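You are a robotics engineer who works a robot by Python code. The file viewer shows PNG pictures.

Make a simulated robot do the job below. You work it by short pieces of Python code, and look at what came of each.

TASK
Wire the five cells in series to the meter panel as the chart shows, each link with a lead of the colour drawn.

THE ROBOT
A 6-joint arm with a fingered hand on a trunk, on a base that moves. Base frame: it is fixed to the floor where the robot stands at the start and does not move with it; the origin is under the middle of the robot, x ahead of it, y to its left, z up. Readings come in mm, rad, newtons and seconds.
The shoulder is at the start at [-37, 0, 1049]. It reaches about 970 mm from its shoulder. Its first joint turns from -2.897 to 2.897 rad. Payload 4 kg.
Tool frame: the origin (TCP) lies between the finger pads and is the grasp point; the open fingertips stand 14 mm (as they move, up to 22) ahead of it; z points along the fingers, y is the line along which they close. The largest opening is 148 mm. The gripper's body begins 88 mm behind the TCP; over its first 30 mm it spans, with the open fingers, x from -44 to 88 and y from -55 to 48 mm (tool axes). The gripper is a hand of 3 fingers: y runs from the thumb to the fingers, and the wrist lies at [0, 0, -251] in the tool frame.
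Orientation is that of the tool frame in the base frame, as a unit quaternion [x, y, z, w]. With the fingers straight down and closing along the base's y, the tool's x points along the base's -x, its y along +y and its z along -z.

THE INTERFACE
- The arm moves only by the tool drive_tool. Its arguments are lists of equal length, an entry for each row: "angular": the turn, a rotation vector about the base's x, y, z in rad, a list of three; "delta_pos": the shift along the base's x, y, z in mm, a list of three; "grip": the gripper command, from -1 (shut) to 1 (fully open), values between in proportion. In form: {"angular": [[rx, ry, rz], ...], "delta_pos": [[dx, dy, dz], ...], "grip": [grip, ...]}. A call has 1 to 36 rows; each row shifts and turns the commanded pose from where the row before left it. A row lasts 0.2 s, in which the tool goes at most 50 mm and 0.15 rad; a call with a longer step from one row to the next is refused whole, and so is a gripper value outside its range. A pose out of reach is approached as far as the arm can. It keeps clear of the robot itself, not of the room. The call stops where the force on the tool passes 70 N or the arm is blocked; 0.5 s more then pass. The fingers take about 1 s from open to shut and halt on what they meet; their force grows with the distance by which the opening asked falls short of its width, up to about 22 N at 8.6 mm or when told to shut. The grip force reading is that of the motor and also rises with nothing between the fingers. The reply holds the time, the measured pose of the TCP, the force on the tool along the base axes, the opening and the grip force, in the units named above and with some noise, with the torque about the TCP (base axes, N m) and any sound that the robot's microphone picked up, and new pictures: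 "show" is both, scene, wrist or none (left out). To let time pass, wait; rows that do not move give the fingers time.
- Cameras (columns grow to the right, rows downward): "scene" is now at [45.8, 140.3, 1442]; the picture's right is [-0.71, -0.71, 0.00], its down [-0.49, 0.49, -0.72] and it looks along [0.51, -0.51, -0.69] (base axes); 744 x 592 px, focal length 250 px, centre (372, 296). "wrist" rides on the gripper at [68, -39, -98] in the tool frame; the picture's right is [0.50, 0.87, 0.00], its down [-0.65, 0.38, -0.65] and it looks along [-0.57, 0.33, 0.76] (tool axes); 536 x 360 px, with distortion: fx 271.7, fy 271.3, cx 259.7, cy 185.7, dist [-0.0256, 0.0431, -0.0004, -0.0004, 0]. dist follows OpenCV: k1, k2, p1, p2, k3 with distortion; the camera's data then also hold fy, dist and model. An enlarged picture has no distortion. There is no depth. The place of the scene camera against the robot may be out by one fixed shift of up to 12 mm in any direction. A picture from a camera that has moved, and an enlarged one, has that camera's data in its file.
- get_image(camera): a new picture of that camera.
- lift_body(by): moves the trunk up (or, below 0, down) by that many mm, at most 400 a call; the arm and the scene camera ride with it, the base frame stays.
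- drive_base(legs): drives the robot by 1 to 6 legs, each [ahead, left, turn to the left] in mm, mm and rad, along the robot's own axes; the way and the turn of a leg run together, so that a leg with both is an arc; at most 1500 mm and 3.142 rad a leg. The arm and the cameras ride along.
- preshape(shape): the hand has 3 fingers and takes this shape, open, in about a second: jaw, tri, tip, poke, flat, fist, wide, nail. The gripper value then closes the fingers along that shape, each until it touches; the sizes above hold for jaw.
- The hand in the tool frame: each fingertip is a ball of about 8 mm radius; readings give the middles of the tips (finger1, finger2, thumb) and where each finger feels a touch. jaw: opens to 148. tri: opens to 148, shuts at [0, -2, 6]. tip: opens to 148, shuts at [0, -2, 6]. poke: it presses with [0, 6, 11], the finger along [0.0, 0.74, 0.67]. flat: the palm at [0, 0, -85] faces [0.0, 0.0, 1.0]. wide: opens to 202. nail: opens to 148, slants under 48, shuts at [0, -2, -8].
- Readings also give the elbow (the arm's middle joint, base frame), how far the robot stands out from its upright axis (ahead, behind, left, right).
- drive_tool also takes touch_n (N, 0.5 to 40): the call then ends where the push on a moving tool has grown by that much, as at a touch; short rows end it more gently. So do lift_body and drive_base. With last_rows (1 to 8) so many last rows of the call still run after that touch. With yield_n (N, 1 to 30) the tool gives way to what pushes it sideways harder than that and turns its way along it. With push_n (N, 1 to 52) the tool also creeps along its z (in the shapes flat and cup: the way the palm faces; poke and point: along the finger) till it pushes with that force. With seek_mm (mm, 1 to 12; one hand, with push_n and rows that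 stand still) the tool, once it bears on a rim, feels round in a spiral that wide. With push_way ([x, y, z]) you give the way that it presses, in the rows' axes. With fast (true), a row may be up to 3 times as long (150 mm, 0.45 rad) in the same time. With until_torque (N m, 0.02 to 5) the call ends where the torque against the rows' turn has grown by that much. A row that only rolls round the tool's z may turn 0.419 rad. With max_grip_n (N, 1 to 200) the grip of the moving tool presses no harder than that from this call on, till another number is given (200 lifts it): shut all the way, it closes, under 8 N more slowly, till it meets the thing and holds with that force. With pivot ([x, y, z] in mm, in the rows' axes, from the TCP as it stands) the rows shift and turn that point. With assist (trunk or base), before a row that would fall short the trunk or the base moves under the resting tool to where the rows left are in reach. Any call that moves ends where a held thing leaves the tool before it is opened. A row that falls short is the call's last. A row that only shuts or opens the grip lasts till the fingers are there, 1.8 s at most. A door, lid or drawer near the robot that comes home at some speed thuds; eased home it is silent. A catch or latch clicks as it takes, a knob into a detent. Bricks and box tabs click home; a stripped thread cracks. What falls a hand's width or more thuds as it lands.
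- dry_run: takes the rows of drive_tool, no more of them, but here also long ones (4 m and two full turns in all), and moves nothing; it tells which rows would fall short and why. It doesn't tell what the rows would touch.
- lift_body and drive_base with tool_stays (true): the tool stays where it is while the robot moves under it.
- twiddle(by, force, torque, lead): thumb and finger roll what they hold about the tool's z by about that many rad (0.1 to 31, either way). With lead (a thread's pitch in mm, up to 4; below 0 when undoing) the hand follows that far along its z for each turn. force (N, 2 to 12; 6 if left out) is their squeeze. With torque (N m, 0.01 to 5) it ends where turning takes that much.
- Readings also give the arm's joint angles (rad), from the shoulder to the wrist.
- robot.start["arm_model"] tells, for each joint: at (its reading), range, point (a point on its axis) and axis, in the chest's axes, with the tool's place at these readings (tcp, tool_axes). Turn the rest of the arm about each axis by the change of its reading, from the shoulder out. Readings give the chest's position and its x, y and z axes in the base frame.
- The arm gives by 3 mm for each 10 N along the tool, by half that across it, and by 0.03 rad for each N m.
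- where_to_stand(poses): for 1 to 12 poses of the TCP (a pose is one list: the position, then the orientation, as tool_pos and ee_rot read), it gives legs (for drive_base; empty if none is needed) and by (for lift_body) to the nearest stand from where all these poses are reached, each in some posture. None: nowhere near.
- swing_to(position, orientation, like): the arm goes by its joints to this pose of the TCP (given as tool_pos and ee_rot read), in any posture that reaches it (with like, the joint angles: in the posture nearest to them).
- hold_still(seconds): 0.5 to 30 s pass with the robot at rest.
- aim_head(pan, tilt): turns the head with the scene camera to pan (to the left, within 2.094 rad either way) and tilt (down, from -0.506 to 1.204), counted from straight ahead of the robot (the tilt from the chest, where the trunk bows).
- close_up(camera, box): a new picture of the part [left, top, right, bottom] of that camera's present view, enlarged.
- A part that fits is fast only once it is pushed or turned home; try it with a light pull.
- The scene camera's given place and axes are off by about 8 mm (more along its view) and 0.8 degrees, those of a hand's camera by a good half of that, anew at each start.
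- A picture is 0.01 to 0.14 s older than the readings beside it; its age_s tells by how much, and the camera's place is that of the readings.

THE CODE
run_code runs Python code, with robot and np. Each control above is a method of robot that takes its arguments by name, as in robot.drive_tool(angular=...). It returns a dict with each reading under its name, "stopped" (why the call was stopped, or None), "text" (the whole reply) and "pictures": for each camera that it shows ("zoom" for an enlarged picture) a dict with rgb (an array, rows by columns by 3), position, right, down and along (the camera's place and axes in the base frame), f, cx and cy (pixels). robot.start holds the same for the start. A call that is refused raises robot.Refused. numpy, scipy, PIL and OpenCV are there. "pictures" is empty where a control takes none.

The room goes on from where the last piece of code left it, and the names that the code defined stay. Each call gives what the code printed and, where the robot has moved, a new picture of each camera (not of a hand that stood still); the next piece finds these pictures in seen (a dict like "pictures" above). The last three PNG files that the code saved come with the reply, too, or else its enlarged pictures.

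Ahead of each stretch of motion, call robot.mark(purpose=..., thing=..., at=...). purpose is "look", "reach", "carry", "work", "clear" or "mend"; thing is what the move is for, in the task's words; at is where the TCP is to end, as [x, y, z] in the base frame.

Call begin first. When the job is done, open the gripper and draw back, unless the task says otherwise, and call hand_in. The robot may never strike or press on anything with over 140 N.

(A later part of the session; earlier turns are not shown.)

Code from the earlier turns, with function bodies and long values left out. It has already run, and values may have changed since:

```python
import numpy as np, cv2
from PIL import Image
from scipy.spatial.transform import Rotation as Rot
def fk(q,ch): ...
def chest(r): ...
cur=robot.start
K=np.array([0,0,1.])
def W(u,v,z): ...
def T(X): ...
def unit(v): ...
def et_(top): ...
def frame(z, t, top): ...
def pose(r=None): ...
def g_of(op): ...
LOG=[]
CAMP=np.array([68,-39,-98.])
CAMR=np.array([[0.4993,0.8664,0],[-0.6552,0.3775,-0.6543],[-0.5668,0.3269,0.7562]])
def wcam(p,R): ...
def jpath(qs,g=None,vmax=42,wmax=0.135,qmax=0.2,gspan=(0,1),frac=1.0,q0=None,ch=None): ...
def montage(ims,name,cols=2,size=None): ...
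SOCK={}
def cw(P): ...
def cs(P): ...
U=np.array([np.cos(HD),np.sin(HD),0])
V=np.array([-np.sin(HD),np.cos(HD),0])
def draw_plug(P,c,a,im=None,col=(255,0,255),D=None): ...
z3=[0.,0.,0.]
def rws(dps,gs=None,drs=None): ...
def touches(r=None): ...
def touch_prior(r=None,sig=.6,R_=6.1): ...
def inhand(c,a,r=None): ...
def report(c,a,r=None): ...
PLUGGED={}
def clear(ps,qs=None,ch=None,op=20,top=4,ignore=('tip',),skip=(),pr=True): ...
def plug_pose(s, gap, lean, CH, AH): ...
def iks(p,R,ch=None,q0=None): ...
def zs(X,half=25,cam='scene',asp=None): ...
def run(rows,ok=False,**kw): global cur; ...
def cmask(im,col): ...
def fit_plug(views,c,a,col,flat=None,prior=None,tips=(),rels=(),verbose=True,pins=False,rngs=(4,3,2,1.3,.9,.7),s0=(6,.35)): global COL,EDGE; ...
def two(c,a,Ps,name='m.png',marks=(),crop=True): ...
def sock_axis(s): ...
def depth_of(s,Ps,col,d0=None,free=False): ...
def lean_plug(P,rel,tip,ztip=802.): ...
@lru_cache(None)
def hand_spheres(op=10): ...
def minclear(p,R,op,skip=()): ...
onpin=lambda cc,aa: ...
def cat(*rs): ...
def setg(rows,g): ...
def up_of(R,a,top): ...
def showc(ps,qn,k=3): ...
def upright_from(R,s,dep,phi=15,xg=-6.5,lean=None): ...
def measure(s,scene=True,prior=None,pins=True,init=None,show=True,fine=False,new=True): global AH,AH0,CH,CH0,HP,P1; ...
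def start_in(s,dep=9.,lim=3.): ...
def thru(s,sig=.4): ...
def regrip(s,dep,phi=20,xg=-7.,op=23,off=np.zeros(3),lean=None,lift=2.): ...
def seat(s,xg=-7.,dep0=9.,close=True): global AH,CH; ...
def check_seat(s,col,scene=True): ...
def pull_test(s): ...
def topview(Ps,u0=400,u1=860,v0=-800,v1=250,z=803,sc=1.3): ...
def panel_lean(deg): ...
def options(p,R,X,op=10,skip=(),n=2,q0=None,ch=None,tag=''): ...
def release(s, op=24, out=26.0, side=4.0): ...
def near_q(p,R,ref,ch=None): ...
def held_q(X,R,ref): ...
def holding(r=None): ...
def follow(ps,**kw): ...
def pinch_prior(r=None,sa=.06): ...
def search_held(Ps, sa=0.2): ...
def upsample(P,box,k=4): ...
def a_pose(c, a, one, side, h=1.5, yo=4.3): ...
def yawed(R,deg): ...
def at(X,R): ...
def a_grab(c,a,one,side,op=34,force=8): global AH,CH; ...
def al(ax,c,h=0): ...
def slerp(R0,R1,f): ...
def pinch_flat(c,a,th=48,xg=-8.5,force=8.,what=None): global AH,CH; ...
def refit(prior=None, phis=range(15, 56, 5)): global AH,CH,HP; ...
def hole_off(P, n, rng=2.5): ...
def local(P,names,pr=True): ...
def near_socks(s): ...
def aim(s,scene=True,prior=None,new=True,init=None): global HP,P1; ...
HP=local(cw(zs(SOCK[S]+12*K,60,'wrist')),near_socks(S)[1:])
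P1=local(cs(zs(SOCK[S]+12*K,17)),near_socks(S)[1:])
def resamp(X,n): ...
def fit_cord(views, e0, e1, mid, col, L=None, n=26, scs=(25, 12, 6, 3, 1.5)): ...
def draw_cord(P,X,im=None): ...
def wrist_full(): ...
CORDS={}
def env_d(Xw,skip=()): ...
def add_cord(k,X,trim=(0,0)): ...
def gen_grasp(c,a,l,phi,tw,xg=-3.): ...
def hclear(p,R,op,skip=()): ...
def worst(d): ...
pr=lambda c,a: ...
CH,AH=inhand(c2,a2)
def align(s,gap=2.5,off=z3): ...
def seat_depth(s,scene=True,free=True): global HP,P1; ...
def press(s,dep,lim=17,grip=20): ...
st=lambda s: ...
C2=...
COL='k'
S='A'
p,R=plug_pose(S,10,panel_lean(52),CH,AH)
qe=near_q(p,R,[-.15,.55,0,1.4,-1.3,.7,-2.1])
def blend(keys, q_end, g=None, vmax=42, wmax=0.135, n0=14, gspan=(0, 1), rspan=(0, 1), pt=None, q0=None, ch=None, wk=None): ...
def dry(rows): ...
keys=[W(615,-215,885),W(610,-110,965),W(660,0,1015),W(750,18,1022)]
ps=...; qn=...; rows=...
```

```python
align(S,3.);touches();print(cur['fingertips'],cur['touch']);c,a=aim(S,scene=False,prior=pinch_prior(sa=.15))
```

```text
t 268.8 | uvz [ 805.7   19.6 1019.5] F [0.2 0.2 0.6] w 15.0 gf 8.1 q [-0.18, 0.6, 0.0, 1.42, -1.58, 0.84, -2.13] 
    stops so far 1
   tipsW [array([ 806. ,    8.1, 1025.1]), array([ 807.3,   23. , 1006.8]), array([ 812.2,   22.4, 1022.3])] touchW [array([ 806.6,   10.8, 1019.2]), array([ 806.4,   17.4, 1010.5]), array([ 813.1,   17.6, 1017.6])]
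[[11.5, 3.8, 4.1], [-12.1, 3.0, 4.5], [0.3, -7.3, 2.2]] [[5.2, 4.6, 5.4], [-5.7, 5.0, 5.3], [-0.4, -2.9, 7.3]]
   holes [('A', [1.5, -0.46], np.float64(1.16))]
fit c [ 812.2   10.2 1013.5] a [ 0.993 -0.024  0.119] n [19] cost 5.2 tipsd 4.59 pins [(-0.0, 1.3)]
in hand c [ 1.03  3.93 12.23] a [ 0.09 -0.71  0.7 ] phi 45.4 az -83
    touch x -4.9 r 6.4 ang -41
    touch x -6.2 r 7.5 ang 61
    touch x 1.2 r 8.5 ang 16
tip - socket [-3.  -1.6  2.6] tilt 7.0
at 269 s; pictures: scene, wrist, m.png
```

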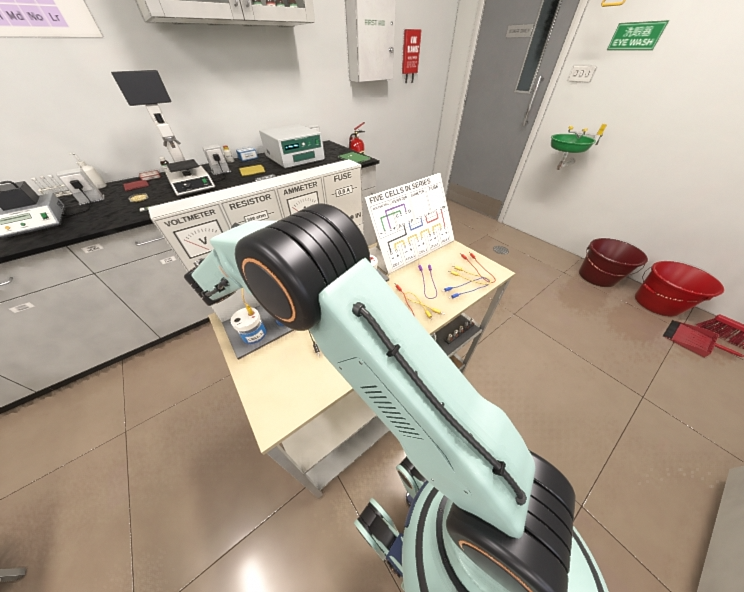

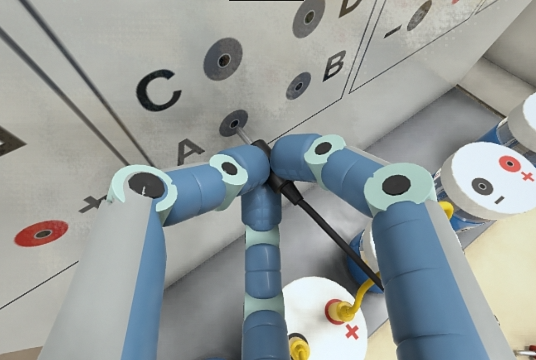

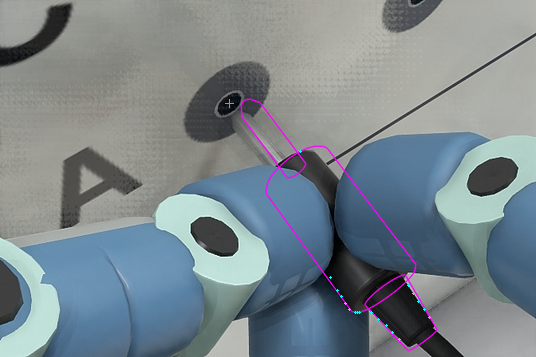

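```python
OFF=np.zeros(3)
def tip_now(): p,R=pose();return p+R@(CH+29*AH)+OFF
def plug_to(s,gap,off=np.zeros(3)):
    p,R=pose();axis=sock_axis(s);a=R@AH;v=np.cross(a,axis);n=np.linalg.norm(v)
    R2=(Rot.from_rotvec(v/n*np.arctan2(n,a@axis)).as_matrix() if n>1e-9 else np.eye(3))@R
    return SOCK[s]+off-axis*(gap+29)-R2@CH-OFF,R2
def align(s,gap=2.5,off=z3):
    p0,R0=pose();p1,R1=plug_to(s,gap,off);th_=CH+29*AH;t0=p0+R0@th_;t1=p1+R1@th_
    n=int(max(2,np.ceil(Rot.from_matrix(R1@R0.T).magnitude()/.07)+1,np.ceil(np.linalg.norm(t1-t0)/7)));ps=[(p0,R0)]
    for i in range(1,n+1):
        f=.5-.5*np.cos(np.pi*i/n);R=slerp(R0,R1,f);e=t1-t0;ax=sock_axis(s);ps.append((t0+(e-(e@ax)*ax)*f+(e@ax)*ax*(f*f if e@ax>0 else f**.5)-R@th_,R))
    follow(ps+[ps[-1]])
def aim(s,scene=True,prior=None,new=True,init=None,wide=False):
    global HP,P1,HP0,P10,CH,AH,OFF
    p,R=pose();c,a=(p+R@CH,R@AH) if init is None else init
    if new:
        if scene: P10=cs(zs(c+14*a,17))
        robot.get_image(camera='wrist');HP0=cw(zs(c+12*a,60,'wrist'))
    HP=local(HP0,near_socks(s));sh=HP['position']-HP0['position'];c=c+sh;Ps=[HP]
    # the camera's place is that of the newest picture; the readings may be a little older
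    pr=None if prior is None else (lambda cc,aa:prior(cc-sh,aa))
    if scene: P1=local(P10,near_socks(s));Ps.append(P1)
    c,a=fit_plug(Ps,c,a,COL,prior=pr,rngs=(4,3,2.5,2) if wide else(2.5,2),verbose=False,s0=(4,.25) if wide else(1.5,.1))
    c,a=fit_plug(Ps,c,a,COL,prior=pr,pins=True,rngs=(1.5,1.2,1.,.8,.7),s0=(1.5,.08))
    report(c-sh,a);CH,AH=inhand(c-sh,a);OFF=sh
    print('tip - socket',T(c+29*a-SOCK[s]),'tilt %.1f'%np.degrees(np.arccos(a@sock_axis(s))),'shift',T(sh));two(c,a,Ps,marks=[SOCK[s]]);return c,a
CH,AH=np.array([-0.5,0.6,12.5]),unit([-0.02,-0.67,0.75]);c,a=aim(S,scene=False,prior=pinch_prior(sa=.1))
print(HP0.get('age_s'),T(HP0['position']-cw(wcam(*pose()))['position']) if False else '')
```

```text
holes [('A', [1.54, -0.5], np.float64(1.17))]
fit c [ 814.9   14.2 1014.2] a [ 0.992 -0.124 -0.004] n [0] cost 0.6 tipsd 2.52 pins [(-0.0, 1.7)]
in hand c [ 0.1   0.63 12.16] a [ 0.06 -0.59  0.8 ] phi 36.4 az -85
    touch x -7.5 r 5.6 ang -77
    touch x -8.4 r 5.4 ang 89
    touch x -1.9 r 5.7 ang 8
tip - socket [-0.3 -0.5 -0.3] tilt 7.3 shift [ 0.5  1.5 -0.2]
0.038
at 269 s; pictures: m.png
```

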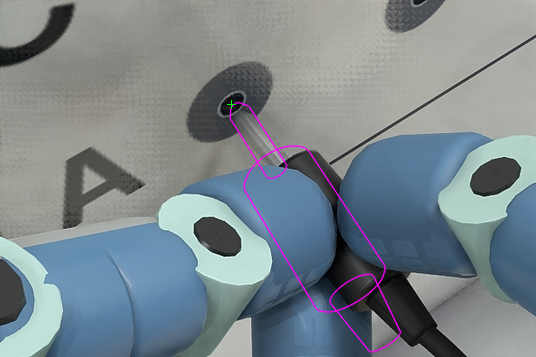

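```python
full=robot.get_image(camera='wrist')['pictures']['wrist'];p,R=pose();w0=wcam(p,R)
print('cam pos diff',T(cw(full)['position']-w0['position']),T(np.array(full['position'])-w0['position']),T(HP0['position']-cw(full)['position']))
for k in('right','down','along'): print(k,np.round((np.array(cw(full)[k])-w0[k])*1000,1),np.round((np.array(full[k])-w0[k])*1000,1),np.round((np.array(HP0[k])-cw(full)[k])*1000,1))
c0=p+R@np.array([-0.5,0.6,12.5]);a0=R@unit([-0.02,-0.67,0.75])
montage([cv2.resize(draw_plug(HP0,c0,a0),None,fx=1.5,fy=1.5,interpolation=cv2.INTER_CUBIC),cv2.resize(np.repeat(cmask(HP0['rgb'],'k')[...,None]*np.uint8(255),3,2),None,fx=1.5,fy=1.5)],'m.png',2)
```

```text
cam pos diff [ 2.8 -1.5 -0.1] [-1.2 -2.8 -1.1] [0. 0. 0.]
right [ 3.6 -3.5  2.4] [-0.8  0.6  2.5] [0. 0. 0.]
down [-4.1 -4.   0.3] [ 0.7 -1.  -2.7] [0. 0. 0.]
along [-0.1  0.4 -0.2] [ 0.3 -3.7  1.2] [0. 0. 0.]
at 269 s; pictures: m.png
```

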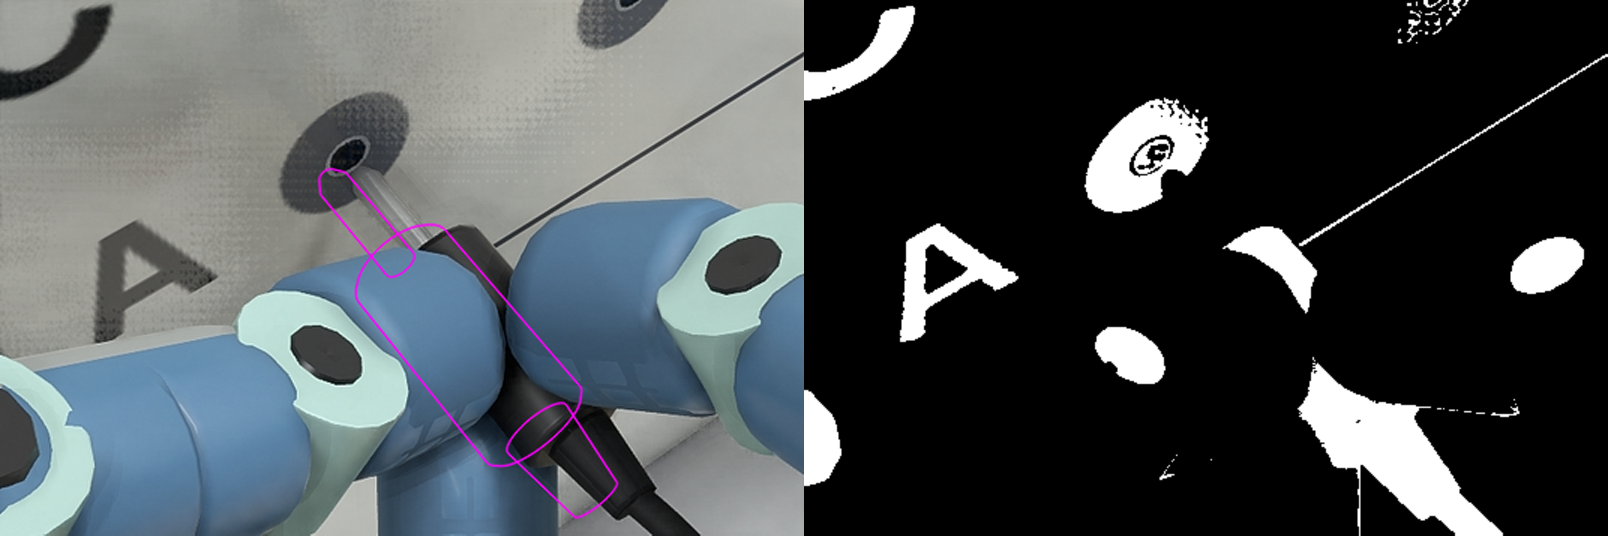

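```python
def sync(raw,sh=z3):
    # take the hand's pose from a fresh hand-camera picture (plus a shift found on the sockets)
    global cur
    C=np.column_stack([raw['right'],raw['down'],raw['along']]);R=Rot.from_matrix(C@np.array(CAMR)).as_matrix()
    cur=dict(cur);cur['tool_pos']=list(np.array(raw['position'])-R@CAMP+sh);cur['ee_rot']=list(Rot.from_matrix(R).as_quat())
def aim(s,scene=True,prior=None,new=True,init=None,wide=False):
    # prior: a function that makes the prior from the present readings
    global HP,P1,HR,P10,CH,AH
    p,R=pose();c,a=(p+R@CH,R@AH) if init is None else init
    if new:
        if scene: P10=cs(zs(c+14*a,17))
        robot.get_image(camera='wrist');HR=zs(c+12*a,60,'wrist')
    HP=local(cw(HR),near_socks(s)) if s else cw(HR);sh=HP['position']-cw(HR)['position'];sync(HR,sh);Ps=[HP]
    d=pose()[0]-p;p,R=pose();c,a=(p+R@CH,R@AH) if init is None else init;pr=prior() if prior else None
    if scene: P1=local(P10,near_socks(s)) if s else P10;Ps.append(P1)
    c,a=fit_plug(Ps,c,a,COL,prior=pr,rngs=(4,3,2.5,2) if wide else(2.5,2),verbose=False,s0=(4,.25) if wide else(1.5,.1))
    c,a=fit_plug(Ps,c,a,COL,prior=pr,pins=True,rngs=(1.5,1.2,1.,.8,.7),s0=(1.5,.08))
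    report(c,a);CH,AH=inhand(c,a)
    if s: print('tip - socket',T(c+29*a-SOCK[s]),'tilt %.1f'%np.degrees(np.arccos(a@sock_axis(s))),'hand vs reading',T(d))
    two(c,a,Ps,marks=[SOCK[s]] if s else ());return c,a
PP=lambda sa=.1:(lambda:pinch_prior(sa=sa))
TP=lambda sg=1.:(lambda:touch_prior(sig=sg))
OFF=np.zeros(3);CH,AH=np.array([-0.5,0.6,12.5]),unit([-0.02,-0.67,0.75]);c,a=aim(S,scene=False,prior=PP())
```

```text
holes [('A', [1.54, -0.5], np.float64(1.11))]
fit c [ 813.    10.9 1012.6] a [0.999 0.008 0.036] n [29] cost 2.5 tipsd 1.31 pins [(-0.0, 1.7)]
in hand c [-0.4   1.47 11.82] a [ 0.   -0.69  0.72] phi 43.7 az -90
    touch x -6.8 r 6.0 ang -69
    touch x -7.2 r 5.6 ang 70
    touch x -0.3 r 6.3 ang 0
tip - socket [-2.   0.1 -0.7] tilt 2.1 hand vs reading [-0.6 -1.7 -1.1]
at 269 s; pictures: m.png
```

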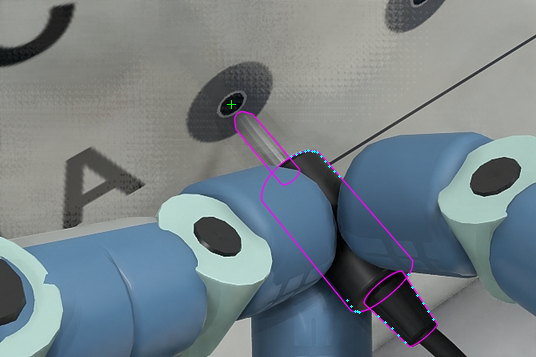

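```python
d=start_in(S,dep=10);touches();print(cur['fingertips'],cur['touch'])
c,a=aim(S,scene=False,prior=PP())
```

```text
t 270.5 | uvz [ 812.5   17.4 1020.2] F [-0.9 -0.5  0.8] w 14.0 gf 7.9 q [-0.18, 0.61, 0.0, 1.39, -1.57, 0.83, -2.15] STOP: stopped in row 5: the force on the tool changed by as much as was asked; the commanded pos
    stops so far 1
tip [ 5.4 -0.2  1.1]
   tipsW [array([ 812.9,    7.4, 1026. ]), array([ 814. ,   20.8, 1007.5]), array([ 820.7,   21.2, 1022.6])] touchW [array([ 812.4,    8.4, 1019.8]), array([ 812.7,   15.7, 1010.7]), array([ 819.9,   15.1, 1019.7])]
[[10.8, 2.8, 3.3], [-12.1, 3.0, 4.5], [-0.6, -8.8, 3.2]] [[5.3, 5.4, 4.9], [-6.4, 5.3, 4.9], [0.9, -3.4, 7.0]]
   holes [('A', [0.62, 0.06], np.float64(0.48)), ('B', [0.98, 0.1], np.float64(1.13))]
fit c [ 820.5   10.8 1014.3] a [0.998 0.034 0.059] n [27] cost 2.4 tipsd 1.44 pins [(-0.0, 1.8)]
in hand c [-0.45  1.4  11.84] a [ 0.01 -0.71  0.7 ] phi 45.6 az -89
    touch x -7.7 r 6.2 ang -69
    touch x -7.7 r 6.3 ang 70
    touch x 0.1 r 6.9 ang -11
tip - socket [5.5 0.8 1.6] tilt 3.8 hand vs reading [ 0.1  0.2 -0.2]
at 270 s; pictures: scene, wrist, m.png
```

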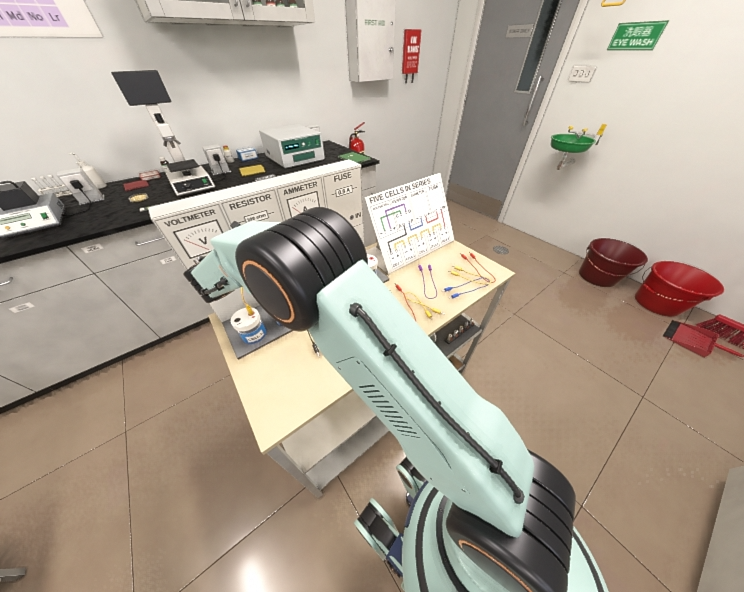

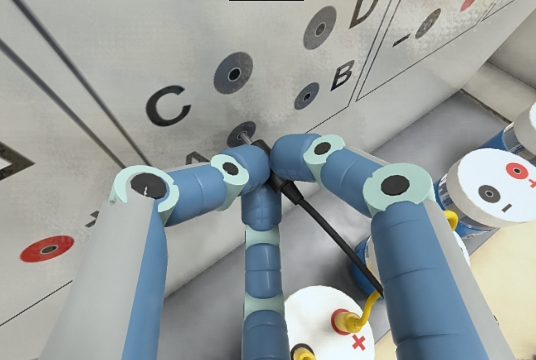

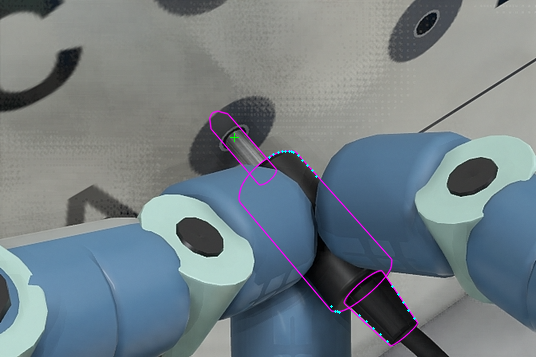

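```python
r=run(rws([2*U-.3*K]*2+[2*U]*4+[z3]),touch_n=7,ok=True);touches();print(cur['fingertips'],cur['touch'])
c,a=aim(S,scene=False,prior=PP(),wide=True)
```

```text
t 272.3 | uvz [ 818.5   17.9 1019.4] F [-2.7  1.5  2.6] w 13.4 gf 8.0 q [-0.17, 0.63, 0.0, 1.35, -1.56, 0.83, -2.17] STOP: stopped in row 7: the force on the tool changed by as much as was asked; the commanded pos
    stops so far 1
   tipsW [array([ 818.8,    7.8, 1025.2]), array([ 819.5,   21.1, 1007.3]), array([ 824.7,   21.2, 1021.9])] touchW [array([ 819.5,    9.4, 1020.2]), array([ 819.9,   16.8, 1011.4]), array([ 824.8,   16.1, 1017.8])]
[[10.8, 2.8, 3.3], [-11.5, 3.2, 4.0], [-0.2, -7.2, 1.9]] [[5.9, 3.8, 4.9], [-5.6, 3.5, 4.9], [-0.2, -2.4, 6.3]]
   holes [('A', [2.5, 0.34], np.float64(0.51)), ('B', [2.66, 0.42], np.float64(1.32))]
fit c [ 823.7   11.3 1014.7] a [0.987 0.055 0.153] n [25] cost 5.3 tipsd 2.30 pins [(-0.1, 1.2)]
in hand c [0.34 3.23 9.57] a [ 0.07 -0.76  0.64] phi 50.2 az -85
    touch x -3.0 r 6.6 ang -58
    touch x -3.6 r 6.6 ang 62
    touch x 2.2 r 6.2 ang 10
tip - socket [8.4 1.8 4.8] tilt 9.3 hand vs reading [0.3 0.6 0.5]
at 272 s; pictures: scene, wrist, m.png
```

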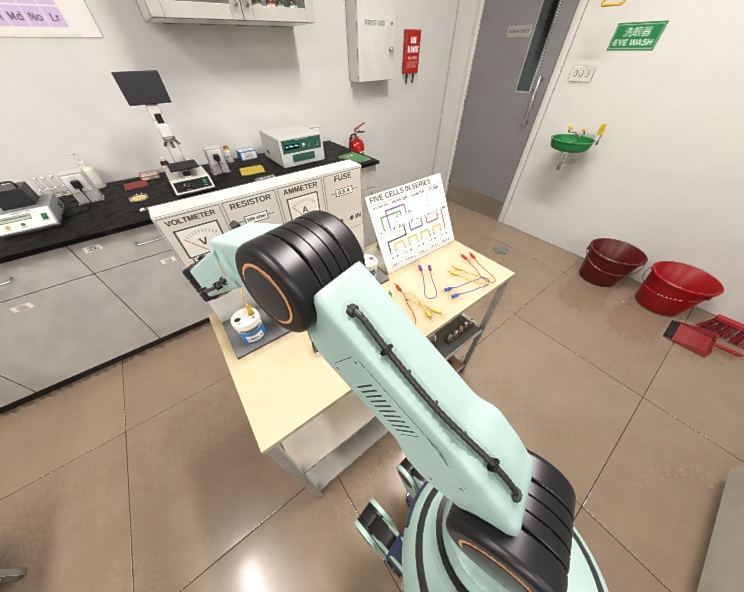

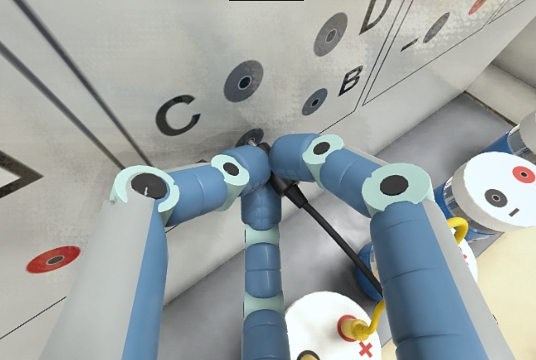

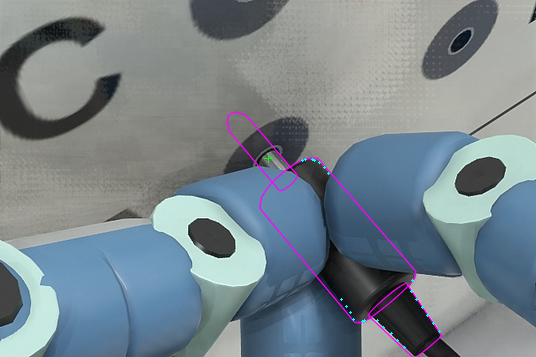

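```python
HR=zs(SOCK[S]-18*U,62,'wrist');HP=local(cw(HR),['B','C','A']);sh=HP['position']-cw(HR)['position'];sync(HR,sh)
tpz=touch_prior(sig=1.);th_=thru(S,.3)
c,a=fit_plug([HP],SOCK[S]-20.5*U-1*K,unit(U+.05*K),'k',prior=lambda c,a:np.r_[th_(c,a),tpz(c,a)],pins=True,rngs=(3,2,1.5,1.2,1.,.8),s0=(3,.12));report(c,a)
dep=(c+29*a-SOCK[S])@U;print('depth',dep,'rear offset',T(c-7*a-SOCK[S]));CH,AH=inhand(c,a)
montage([cv2.resize(draw_plug(HP,c,a),None,fx=1.7,fy=1.7,interpolation=cv2.INTER_CUBIC)],'m.png',1)
p0,R0=pose()
for ph in(12,20):
    p2,R2=upright_from(R0,S,dep,ph,-6.);options(p2,R2,SOCK[S],op=24,tag='phi %d'%ph,n=1);print({k:round(v) for k,v in hclear(p2+8*U,R2,14).items() if v<25})
```

```text
holes []
fit c [ 822.1    9.3 1014.4] a [1.    0.01  0.024] n [28] cost 20.9 tipsd 0.44 pins [(0.3, 1.3)]
in hand c [0.25 3.19 9.8 ] a [-0.   -0.69  0.73] phi 43.4 az -90
    touch x -4.0 r 6.3 ang -63
    touch x -3.7 r 6.7 ang 62
    touch x 1.3 r 6.5 ang 4
depth 7.145458196230412 rear offset [-28.8  -1.8  -0.1]
phi 12 [-0.02  0.56  0.    1.76 -2.72  0.84 -1.16] sight (-17, 'arm') [('cord y2', (4, 'fin', 0)), ('panel', (14, 'tip', 0))]
{'panel': 7, 'cord y2': 4}
phi 20 [-0.07  0.55  0.    1.7  -2.43  0.76 -1.39] sight (-35, 'arm') [('panel', (11, 'tip', 0)), ('cord y2', (12, 'fin', 0))]
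{'panel': 5, 'cord y2': 15}
at 272 s; pictures: m.png
```

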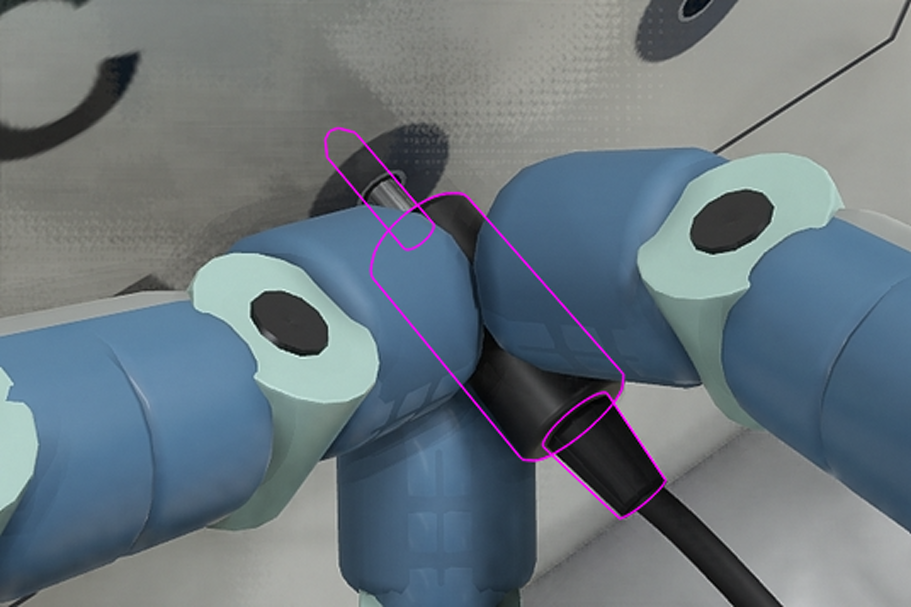

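```python
for k in range(3):
    full=robot.get_image(camera='wrist')['pictures']['wrist'];print('campos',T(np.array(full['position'])),np.round(full['along'],4),full.get('age_s'))
print('from reading',T(wcam(*pose(LOG[-1]))['position']),np.round(wcam(*pose(LOG[-1]))['along'],4))
ch=chest(LOG[-1]);pf,Rf=fk(np.array(LOG[-1]['joint angles']),ch)[:2];print('from joints',T(wcam(pf,Rf)['position']))
for n in('B','C','D','V+','M-','c3+','c4-'):
    P=cw(zs(SOCK[n],34,'wrist'));r=hole_off(P,n,4.5)
    if r: print(n,r[0].round(2),round(r[1],2),'dist %.0f'%np.linalg.norm(SOCK[n]-P['position']))
for n in('IN','c1-','V-'):
    P=cs(zs(SOCK[n],17));r=hole_off(P,n,4.5);print('head',n,r[0].round(2),round(r[1],2))
print(T(np.array(P['right'])),T(np.array(HP['right'])))
```

```text
campos [ 769.2   49.3 1131. ] [ 0.3 -0.3 -0.9] 0.027
campos [ 769.2   49.3 1131. ] [ 0.3 -0.3 -0.9] 0.027
campos [ 769.2   49.3 1131. ] [ 0.3 -0.3 -0.9] 0.027
from reading [ 770.4   50.3 1130.7] [ 0.3 -0.3 -0.9]
from joints [ 770.2   50.5 1130.3]
B [2.7 0.4] 1.45 dist 161
C [2.5 0.1] 1.32 dist 112
D [2.7 0.1] 1.14 dist 134
V+ [1.8 0.7] 1.42 dist 150
M- [3.1 0. ] 0.65 dist 231
c3+ [-4.4 -0.8] 0.08 dist 282
c4- [3.5 0.3] 2.0 dist 326
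head IN [0.3 0.2] 1.23
head c1- [-0.  -0.1] 1.98
head V- [ 0.9 -4.3] 0.0
[-0.6 -0.8 -0. ] [-0.6 -0.8 -0. ]
at 272 s; pictures: 626_zoom.png, 628_zoom.png, 630_zoom.png
```

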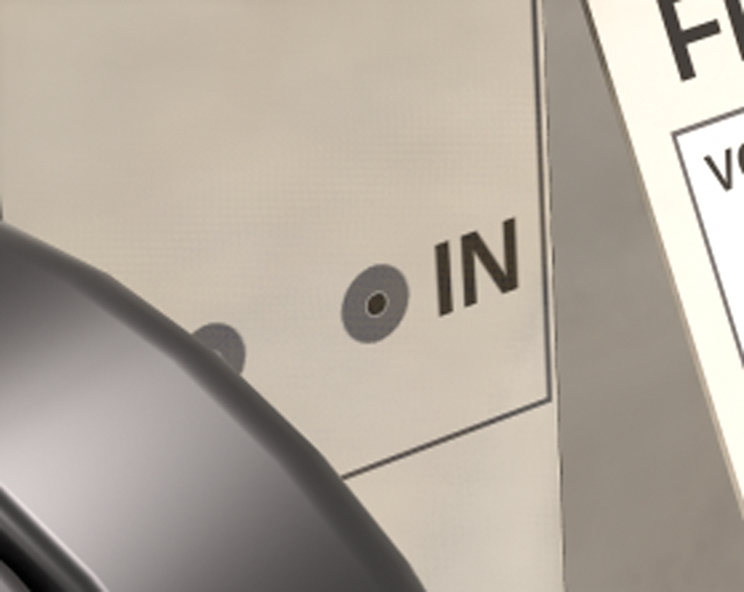

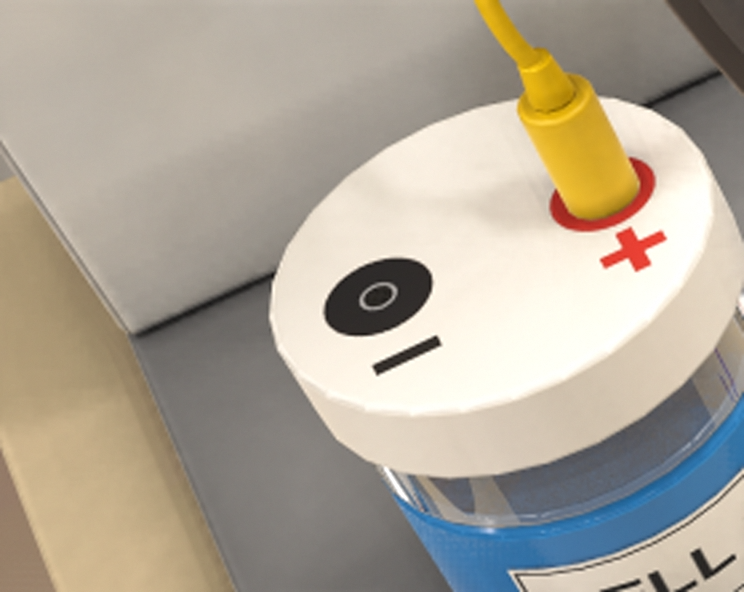

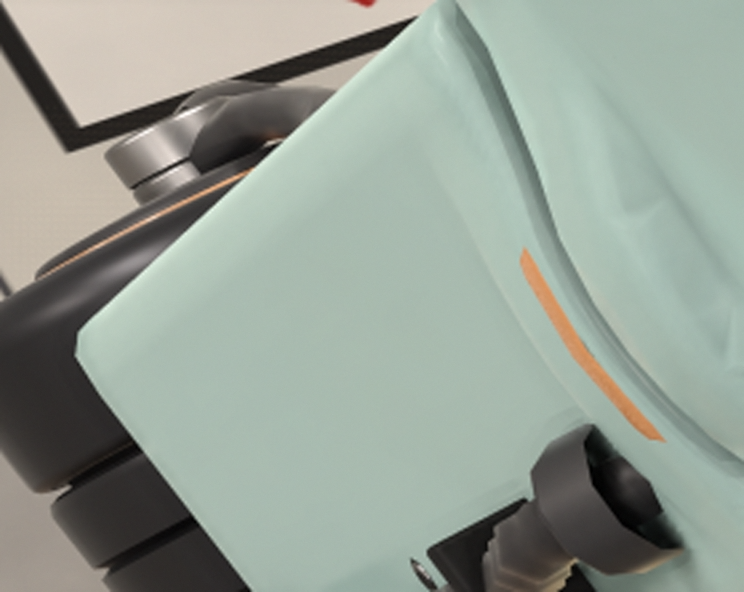

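```python
hole_off.__defaults__=(4.5,)
HP=local(cw(HR),['B','C']);sh=HP['position']-cw(HR)['position'];sync(HR,sh)
tpz=touch_prior(sig=1.)
c,a=fit_plug([HP],SOCK[S]-20.5*U-1*K,unit(U+.05*K),'k',prior=lambda c,a:np.r_[th_(c,a),tpz(c,a)],pins=True,rngs=(3,2,1.5,1.2,1.,.8),s0=(3,.12));report(c,a)
dep=(c+29*a-SOCK[S])@U;e=c-6*a-SOCK[S];e=e-(e@U)*U;print('depth',dep,'rear offset',T(e));CH,AH=inhand(c,a)
rows=regrip(S,dep,phi=21,xg=-6.5,op=24,off=e-.7*K);print(len(rows['grip']))
robot.mark(purpose='work',thing='centred grip on the black plug in socket A',at=[float(x) for x in pose()[0]+np.sum(rows['delta_pos'],0)])
run(rows,ok=True);touches()
HR=zs(SOCK[S]-18*U,62,'wrist');HP=local(cw(HR),['A','B','C']);sync(HR,HP['position']-cw(HR)['position'])
c,a=fit_plug([HP],c,a,'k',prior=th_,pins=True,rngs=(3,2,1.5,1.2,1.,.8),s0=(3,.12));dep=(c+29*a-SOCK[S])@U;p,R=pose();print('depth',dep,'hand centre - plug',T(p+R@np.array([0,0,5.])-(c-6.5*a)))
montage([cv2.resize(draw_plug(HP,c,a),None,fx=1.7,fy=1.7,interpolation=cv2.INTER_CUBIC)],'m.png',1)
```

```text
holes []
fit c [ 822.1    9.3 1014.4] a [1.    0.01  0.024] n [28] cost 20.9 tipsd 0.44 pins [(0.3, 1.3)]
in hand c [0.25 3.19 9.8 ] a [-0.   -0.69  0.73] phi 43.4 az -90
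    touch x -4.0 r 6.3 ang -63
    touch x -3.7 r 6.7 ang 62
    touch x 1.3 r 6.5 ang 4
depth 7.145458196230412 rear offset [-0.  -1.8 -0.1]
rows 6 err 0.0001 step 0.20 qend [-0.07  0.55  0.    1.69 -2.4   0.76 -1.42] min [-0.17  0.55  0.    1.36 -2.4   0.74 -2.17] max [-0.07  0.62  0.    1.69 -1.56  0.83 -1.42] min|q6| 0.74
clear [('panel', (6, 'tip', 0)), ('cord y2', (11, 'fin', 4)), ('cord y1', (24, 'fin', 2)), ('plug c2-', (41, 'fin', 4))]
6
t 274.0 | uvz [ 812.5   12.7 1013.9] F [-0.6 -0.9  0. ] w 23.4 gf 0.1 q [-0.08, 0.55, 0.0, 1.68, -2.39, 0.75, -1.42] 
    stops so far 1
   tipsW [array([ 814.7,   -6.2, 1020. ]), array([815.4,  15. , 994.2]), array([ 824.7,   24.6, 1024.2])] touchW []
   holes [('A', [0.34, -0.22], np.float64(0.47)), ('B', [0.38, -0.06], np.float64(1.18))]
fit c [ 825.5   10.3 1011.3] a [0.986 0.036 0.162] n [57] cost 6.2 tipsd 0.55 pins [(0.1, 1.5)]
depth 10.213648213933809 hand centre - plug [-0.9  1.5  1.7]
at 274 s; pictures: scene, wrist, m.png
```

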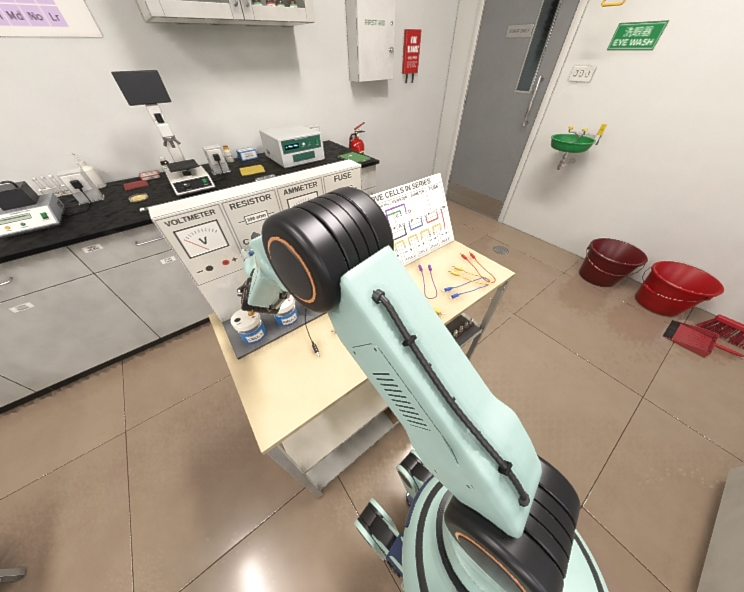

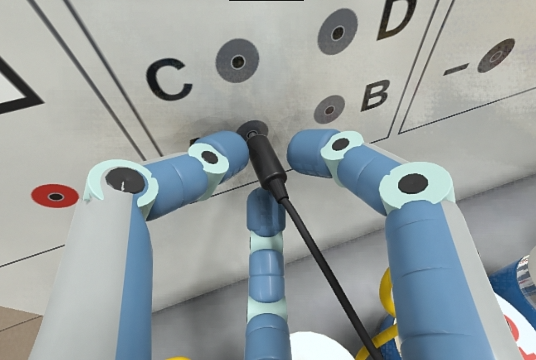

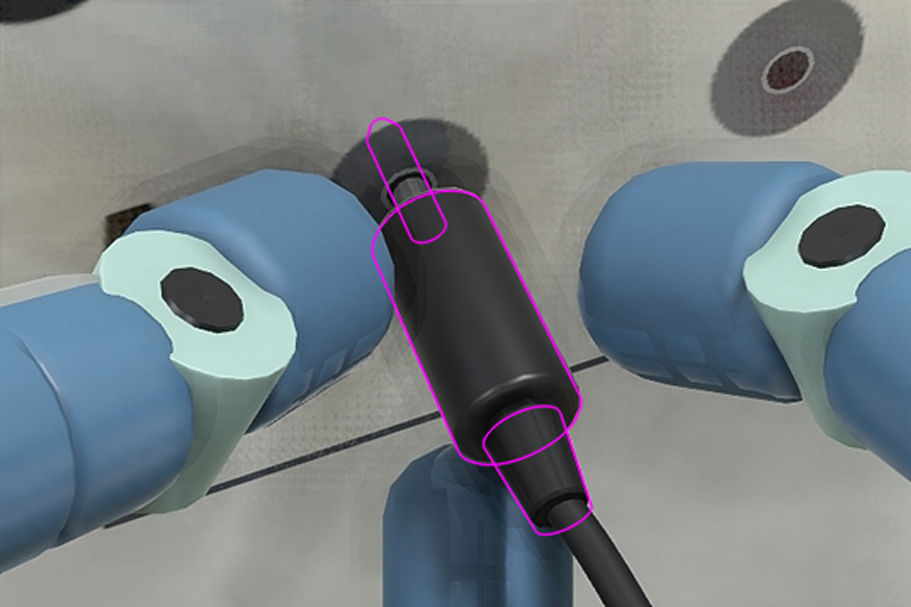

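```python
def grip_in(s,fwd=0.):
    ax=sock_axis(s);p,R=pose();e=SOCK[s]-(p+R@np.array([0,0,5.]));e=e-(e@ax)*ax;print('centre err',T(e))
    run(rws([fwd*ax*.6+e*.2,fwd*ax*.4+e*.3,e*.5,z3],[g_of(20),g_of(15),g_of(11),-1]),max_grip_n=20,ok=True);touches()
grip_in(S,3.5);r=press(S,10)
HR=zs(SOCK[S]-18*U,62,'wrist');HP=local(cw(HR),['B','C']);c,a,dep=depth_of(S,[HP],'k');two(c,a,[HP])
```

```text
centre err [ 0.  -0.6  2.5]
t 275.1 | uvz [ 817.8   11.5 1016.2] F [ 1.   1.2 -0.2] w 16.6 gf 13.9 q [-0.07, 0.56, 0.0, 1.66, -2.39, 0.74, -1.43] 
    stops so far 1
   tipsW [array([ 819.6,    0.4, 1020.1]), array([ 818.8,   12.3, 1004.5]), array([ 826. ,   19.5, 1022.5])] touchW [array([ 820.5,    5.6, 1017.9]), array([ 820.3,   12.4, 1009.3]), array([ 825.9,   15.1, 1019.1])]
t 276.9 | uvz [ 828.9   13.1 1016.5] F [-15.1   1.3   1. ] w 17.8 gf 20.1 q [-0.07, 0.58, 0.0, 1.62, -2.37, 0.72, -1.45] 
    heard snap
    stops so far 1
   tipsW [array([ 829.8,    2.8, 1018.7]), array([ 829.8,   13.7, 1002.8]), array([ 836.1,   20.3, 1022.2])] touchW [array([ 830.8,    5.5, 1017.8]), array([ 829.6,   13.8, 1008.6]), array([ 836. ,   17.5, 1019.5])]
   holes [('B', [0.78, -0.22], np.float64(0.89))]
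fit c [ 831.    11.4 1014.4] a [ 1.    -0.007 -0.001] n [25] cost 2.3 tipsd 0.44 pins 
depth 16.1 (scan 15.8) tilt 0.6
at 277 s; pictures: scene, wrist, m.png
```

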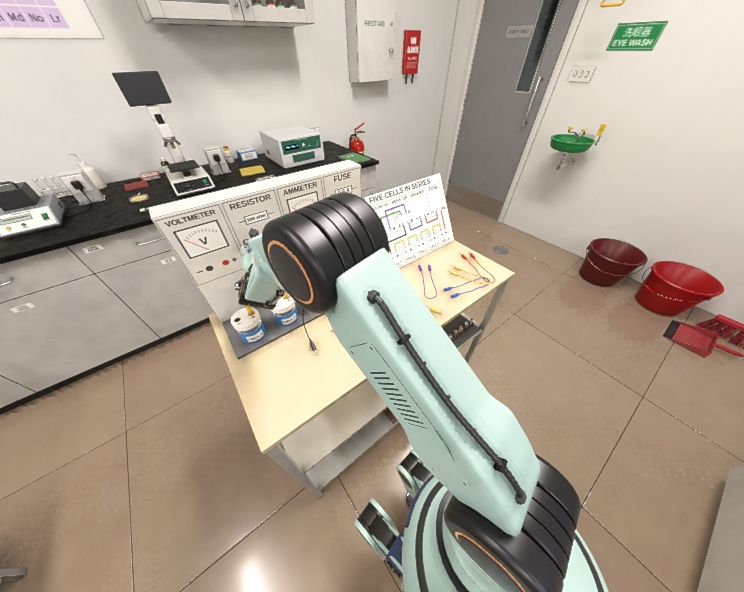

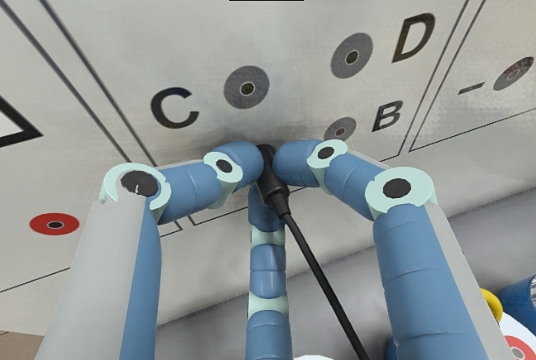

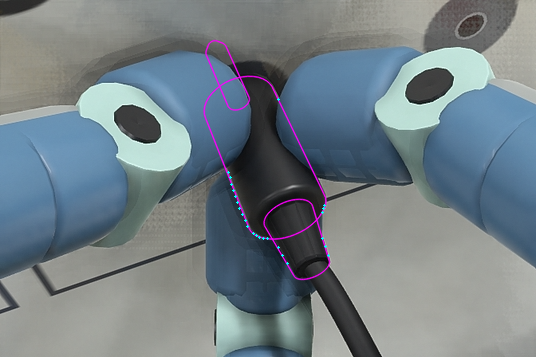

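```python
robot.mark(purpose='work',thing='light pull on the plug in socket A',at=[float(x) for x in pose()[0]-2*U])
pull_test(S);PLUGGED['A']='k'
z=zs(W(620,10,830),32);ZK=cs(z);Image.fromarray(cv2.resize(z['rgb'],None,fx=1.5,fy=1.5,interpolation=cv2.INTER_CUBIC)).save('s3.png')
```

```text
t 277.5 | uvz [ 826.1   12.8 1017.1] F [-2.3 -1.1 -0.1] w 17.5 gf 19.9 q [-0.07, 0.57, 0.0, 1.63, -2.37, 0.73, -1.45] 
    stops so far 1
t 279.0 | uvz [ 823.9   12.5 1016.7] F [ 0.8 -1.1  0.1] w 16.2 gf 20.3 q [-0.07, 0.57, 0.0, 1.64, -2.38, 0.73, -1.44] 
    stops so far 1
moved by pull 2.2 pull 0.8
at 279 s; pictures: scene, wrist, s3.png
```

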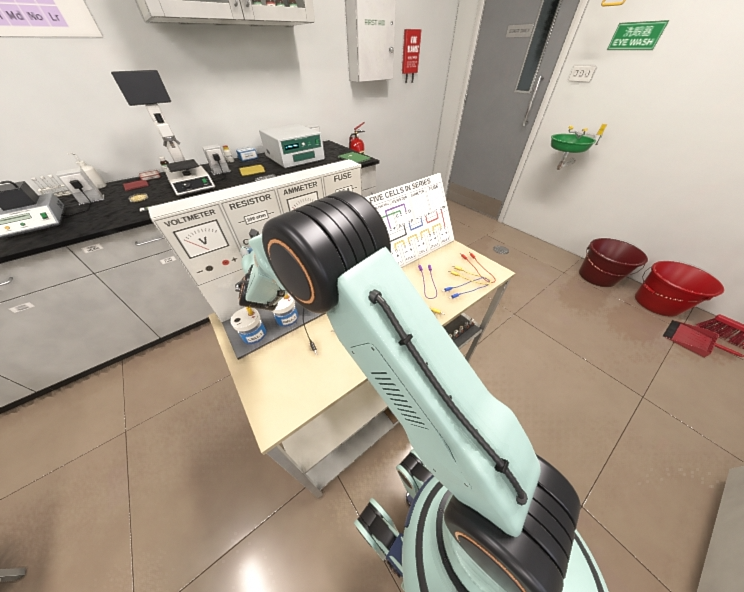

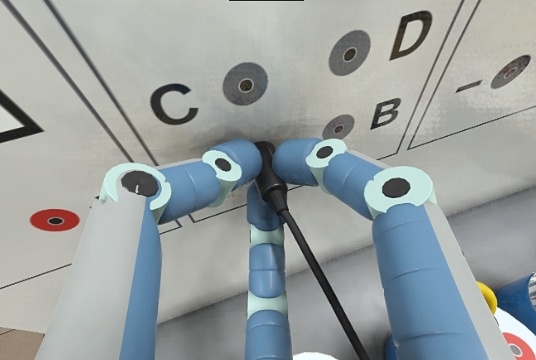

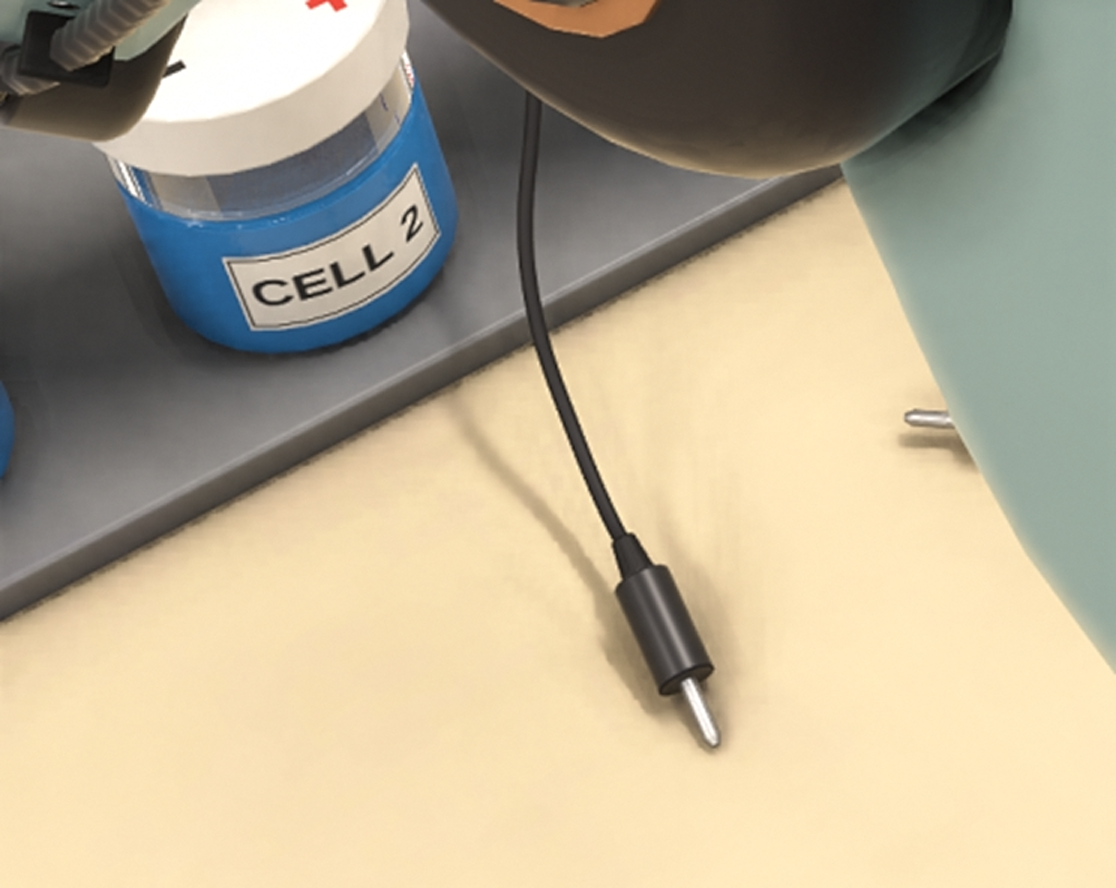

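```python
HR=zs(SOCK[S]-18*U,62,'wrist');HP=local(cw(HR),['B','C']);c,a,dep=depth_of(S,[HP],'k')
o=lean_plug(ZK,(624/1.5,537/1.5),(712/1.5,745/1.5),801.5)
cB,aB=fit_plug([ZK],*o[1],'k',pins=True,prior=lambda c,a:np.array([((c+28.5*a)[2]-801.3)/.3]));print('el %.1f az %.0f'%(np.degrees(np.arcsin(aB[2])),np.degrees(np.arctan2(aB@V,aB@U))))
montage([draw_plug(ZK,cB,aB)],'m.png',1)
def tw_grasp(c,a,phi,one,side,roll=0.,xg=-3.,yo=3.5,h=0.):
    # three fingers: 'one' alone on the plug's left (+1) or right (-1), the hand leaning back over the cord to the angle phi
    up=Rot.from_rotvec(a*np.radians(roll)).apply(unit(K-(K@a)*a));ph=np.radians(phi);z=a*np.cos(ph)-up*np.sin(ph)
    R=frame(z,np.cross(up,a)*side,one);return c+xg*a+h*up-R@(yo*et_(one)+np.array([0,0,4.5])),R
CORDS.pop('y2',None)
for phi in(45,50,55,60):
    for side in(1,-1):
        for one in('th','f1','f2'):
            p,R=tw_grasp(cB,aB,phi,one,side);qs_=iks(p,R)
            print(phi,side,one,{k:round(v) for k,v in hclear(p,R,30).items() if v<12},[np.round(q[4:],1).tolist() for q in qs_])
```

```text
holes [('B', [0.14, 0.66], np.float64(0.92))]
fit c [ 831.3   11.3 1014.4] a [ 1.    -0.005  0.   ] n [19] cost 0.7 tipsd 0.44 pins 
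depth 16.4 (scan 15.5) tilt 0.5
rear [581.2  12.6 845.1] tip [553.5  14.6 801.5] az 176 el -57
rear [602.1   7.3 817.3] tip [553.5  14.6 801.5] az 172 el -18
fit c [588.    8.5 800. ] a [-0.987  0.153  0.046] n [59] cost 18.6 tipsd 0.59 pins [(-0.0, 1.7)]
el 2.7 az 171
45 1 th {'table': -12, 'tray': 0, 'cell2': -41, 'cell3': -6, 'plug c2+': -39, 'plug c3-': -1, 'plug c2-': 1, 'cord y1': 7} []
45 1 f1 {'table': -12, 'tray': -11, 'cell2': -41, 'cell3': -20, 'plug c2+': -39, 'plug c3-': -1, 'plug c2-': 1, 'cord y1': 7} []
45 1 f2 {'table': -12, 'tray': 0, 'cell1': 10, 'cell2': -41, 'cell3': -6, 'plug c2+': -39, 'plug c3-': -1, 'plug c2-': 1, 'cord y1': 7} []
45 -1 th {'table': -12, 'tray': -11, 'cell2': -35, 'cell3': -12, 'plug c2+': -32, 'plug c3-': -7, 'plug c2-': 8} []
45 -1 f1 {'table': -12, 'tray': 7, 'cell2': -35, 'cell3': -12, 'plug c2+': -32, 'plug c3-': -7, 'plug c2-': 8} []
45 -1 f2 {'table': -12, 'tray': 7, 'cell2': -35, 'cell3': -12, 'plug c2+': -32, 'plug c3-': -7, 'plug c2-': 8} []
50 1 th {'table': -10, 'tray': 4, 'cell2': -34, 'cell3': 2, 'plug c2+': -34, 'plug c3-': 3, 'plug c2-': 2, 'cord y1': 6} [[0.1, 1.9, -1.4]]
50 1 f1 {'table': -10, 'tray': 1, 'cell2': -34, 'cell3': -19, 'plug c2+': -34, 'plug c3-': 3, 'plug c2-': 2, 'cord y1': 6} [[0.1, 1.9, 2.8]]
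50 1 f2 {'table': -10, 'tray': 4, 'cell2': -34, 'cell3': 2, 'plug c2+': -34, 'plug c3-': 3, 'plug c2-': 2, 'cord y1': 6} [[0.1, 1.9, 0.7]]
50 -1 th {'table': -10, 'tray': 1, 'cell2': -29, 'cell3': -4, 'plug c2+': -28, 'plug c3-': -3, 'plug c2-': 8} [[0.1, 1.9, 1.7]]
50 -1 f1 {'table': -10, 'tray': 11, 'cell2': -29, 'cell3': -4, 'plug c2+': -28, 'plug c3-': -3, 'plug c2-': 8} [[0.1, 1.9, -0.4]]
50 -1 f2 {'table': -10, 'tray': 11, 'cell2': -29, 'cell3': -4, 'plug c2+': -28, 'plug c3-': -3, 'plug c2-': 8} [[0.1, 1.9, -2.5]]
55 1 th {'table': -10, 'tray': 9, 'cell2': -23, 'cell3': 11, 'plug c2+': -22, 'plug c3-': 11, 'plug c2-': 6, 'cord y1': 9} [[0.1, 1.7, -1.4]]
55 1 f1 {'table': -10, 'tray': 9, 'cell2': -23, 'cell3': -17, 'plug c2+': -22, 'plug c3-': 11, 'plug c2-': 6, 'cord y1': 9} [[0.1, 1.7, 2.8]]
55 1 f2 {'table': -10, 'tray': 9, 'cell2': -23, 'cell3': 11, 'plug c2+': -22, 'plug c3-': 11, 'plug c2-': 6, 'cord y1': 9} [[0.1, 1.7, 0.7]]
55 -1 th {'table': -10, 'tray': 12, 'cell2': -21, 'cell3': 6, 'plug c2+': -18, 'plug c3-': 5} [[0.1, 1.7, 1.7]]
55 -1 f1 {'table': -10, 'cell2': -19, 'cell3': 6, 'plug c2+': -18, 'plug c3-': 5} [[0.1, 1.7, -0.4]]
55 -1 f2 {'table': -10, 'cell2': -19, 'cell3': 6, 'plug c2+': -18, 'plug c3-': 5} [[0.1, 1.7, -2.5]]
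60 1 th {'table': -10, 'tray': 11, 'cell2': -12, 'plug c2+': -7} [[0.1, 1.6, -1.4]]
60 1 f1 {'table': -10, 'tray': 11, 'cell2': -13, 'cell3': -15, 'plug c2+': -7, 'plug c3-': 10} [[0.1, 1.6, 2.8]]
60 1 f2 {'table': -10, 'tray': 11, 'cell2': -12, 'plug c2+': -7} [[0.1, 1.6, 0.7]]
60 -1 th {'table': -10, 'cell2': -21, 'plug c2+': -4, 'plug c2-': 10} [[0.1, 1.6, 1.7]]
60 -1 f1 {'table': -10, 'cell2': -9, 'plug c2+': -4} [[0.1, 1.6, -0.4]]
60 -1 f2 {'table': -10, 'cell2': -9, 'plug c2+': -4} [[0.1, 1.6, -2.5]]
at 279 s; pictures: m.png
```

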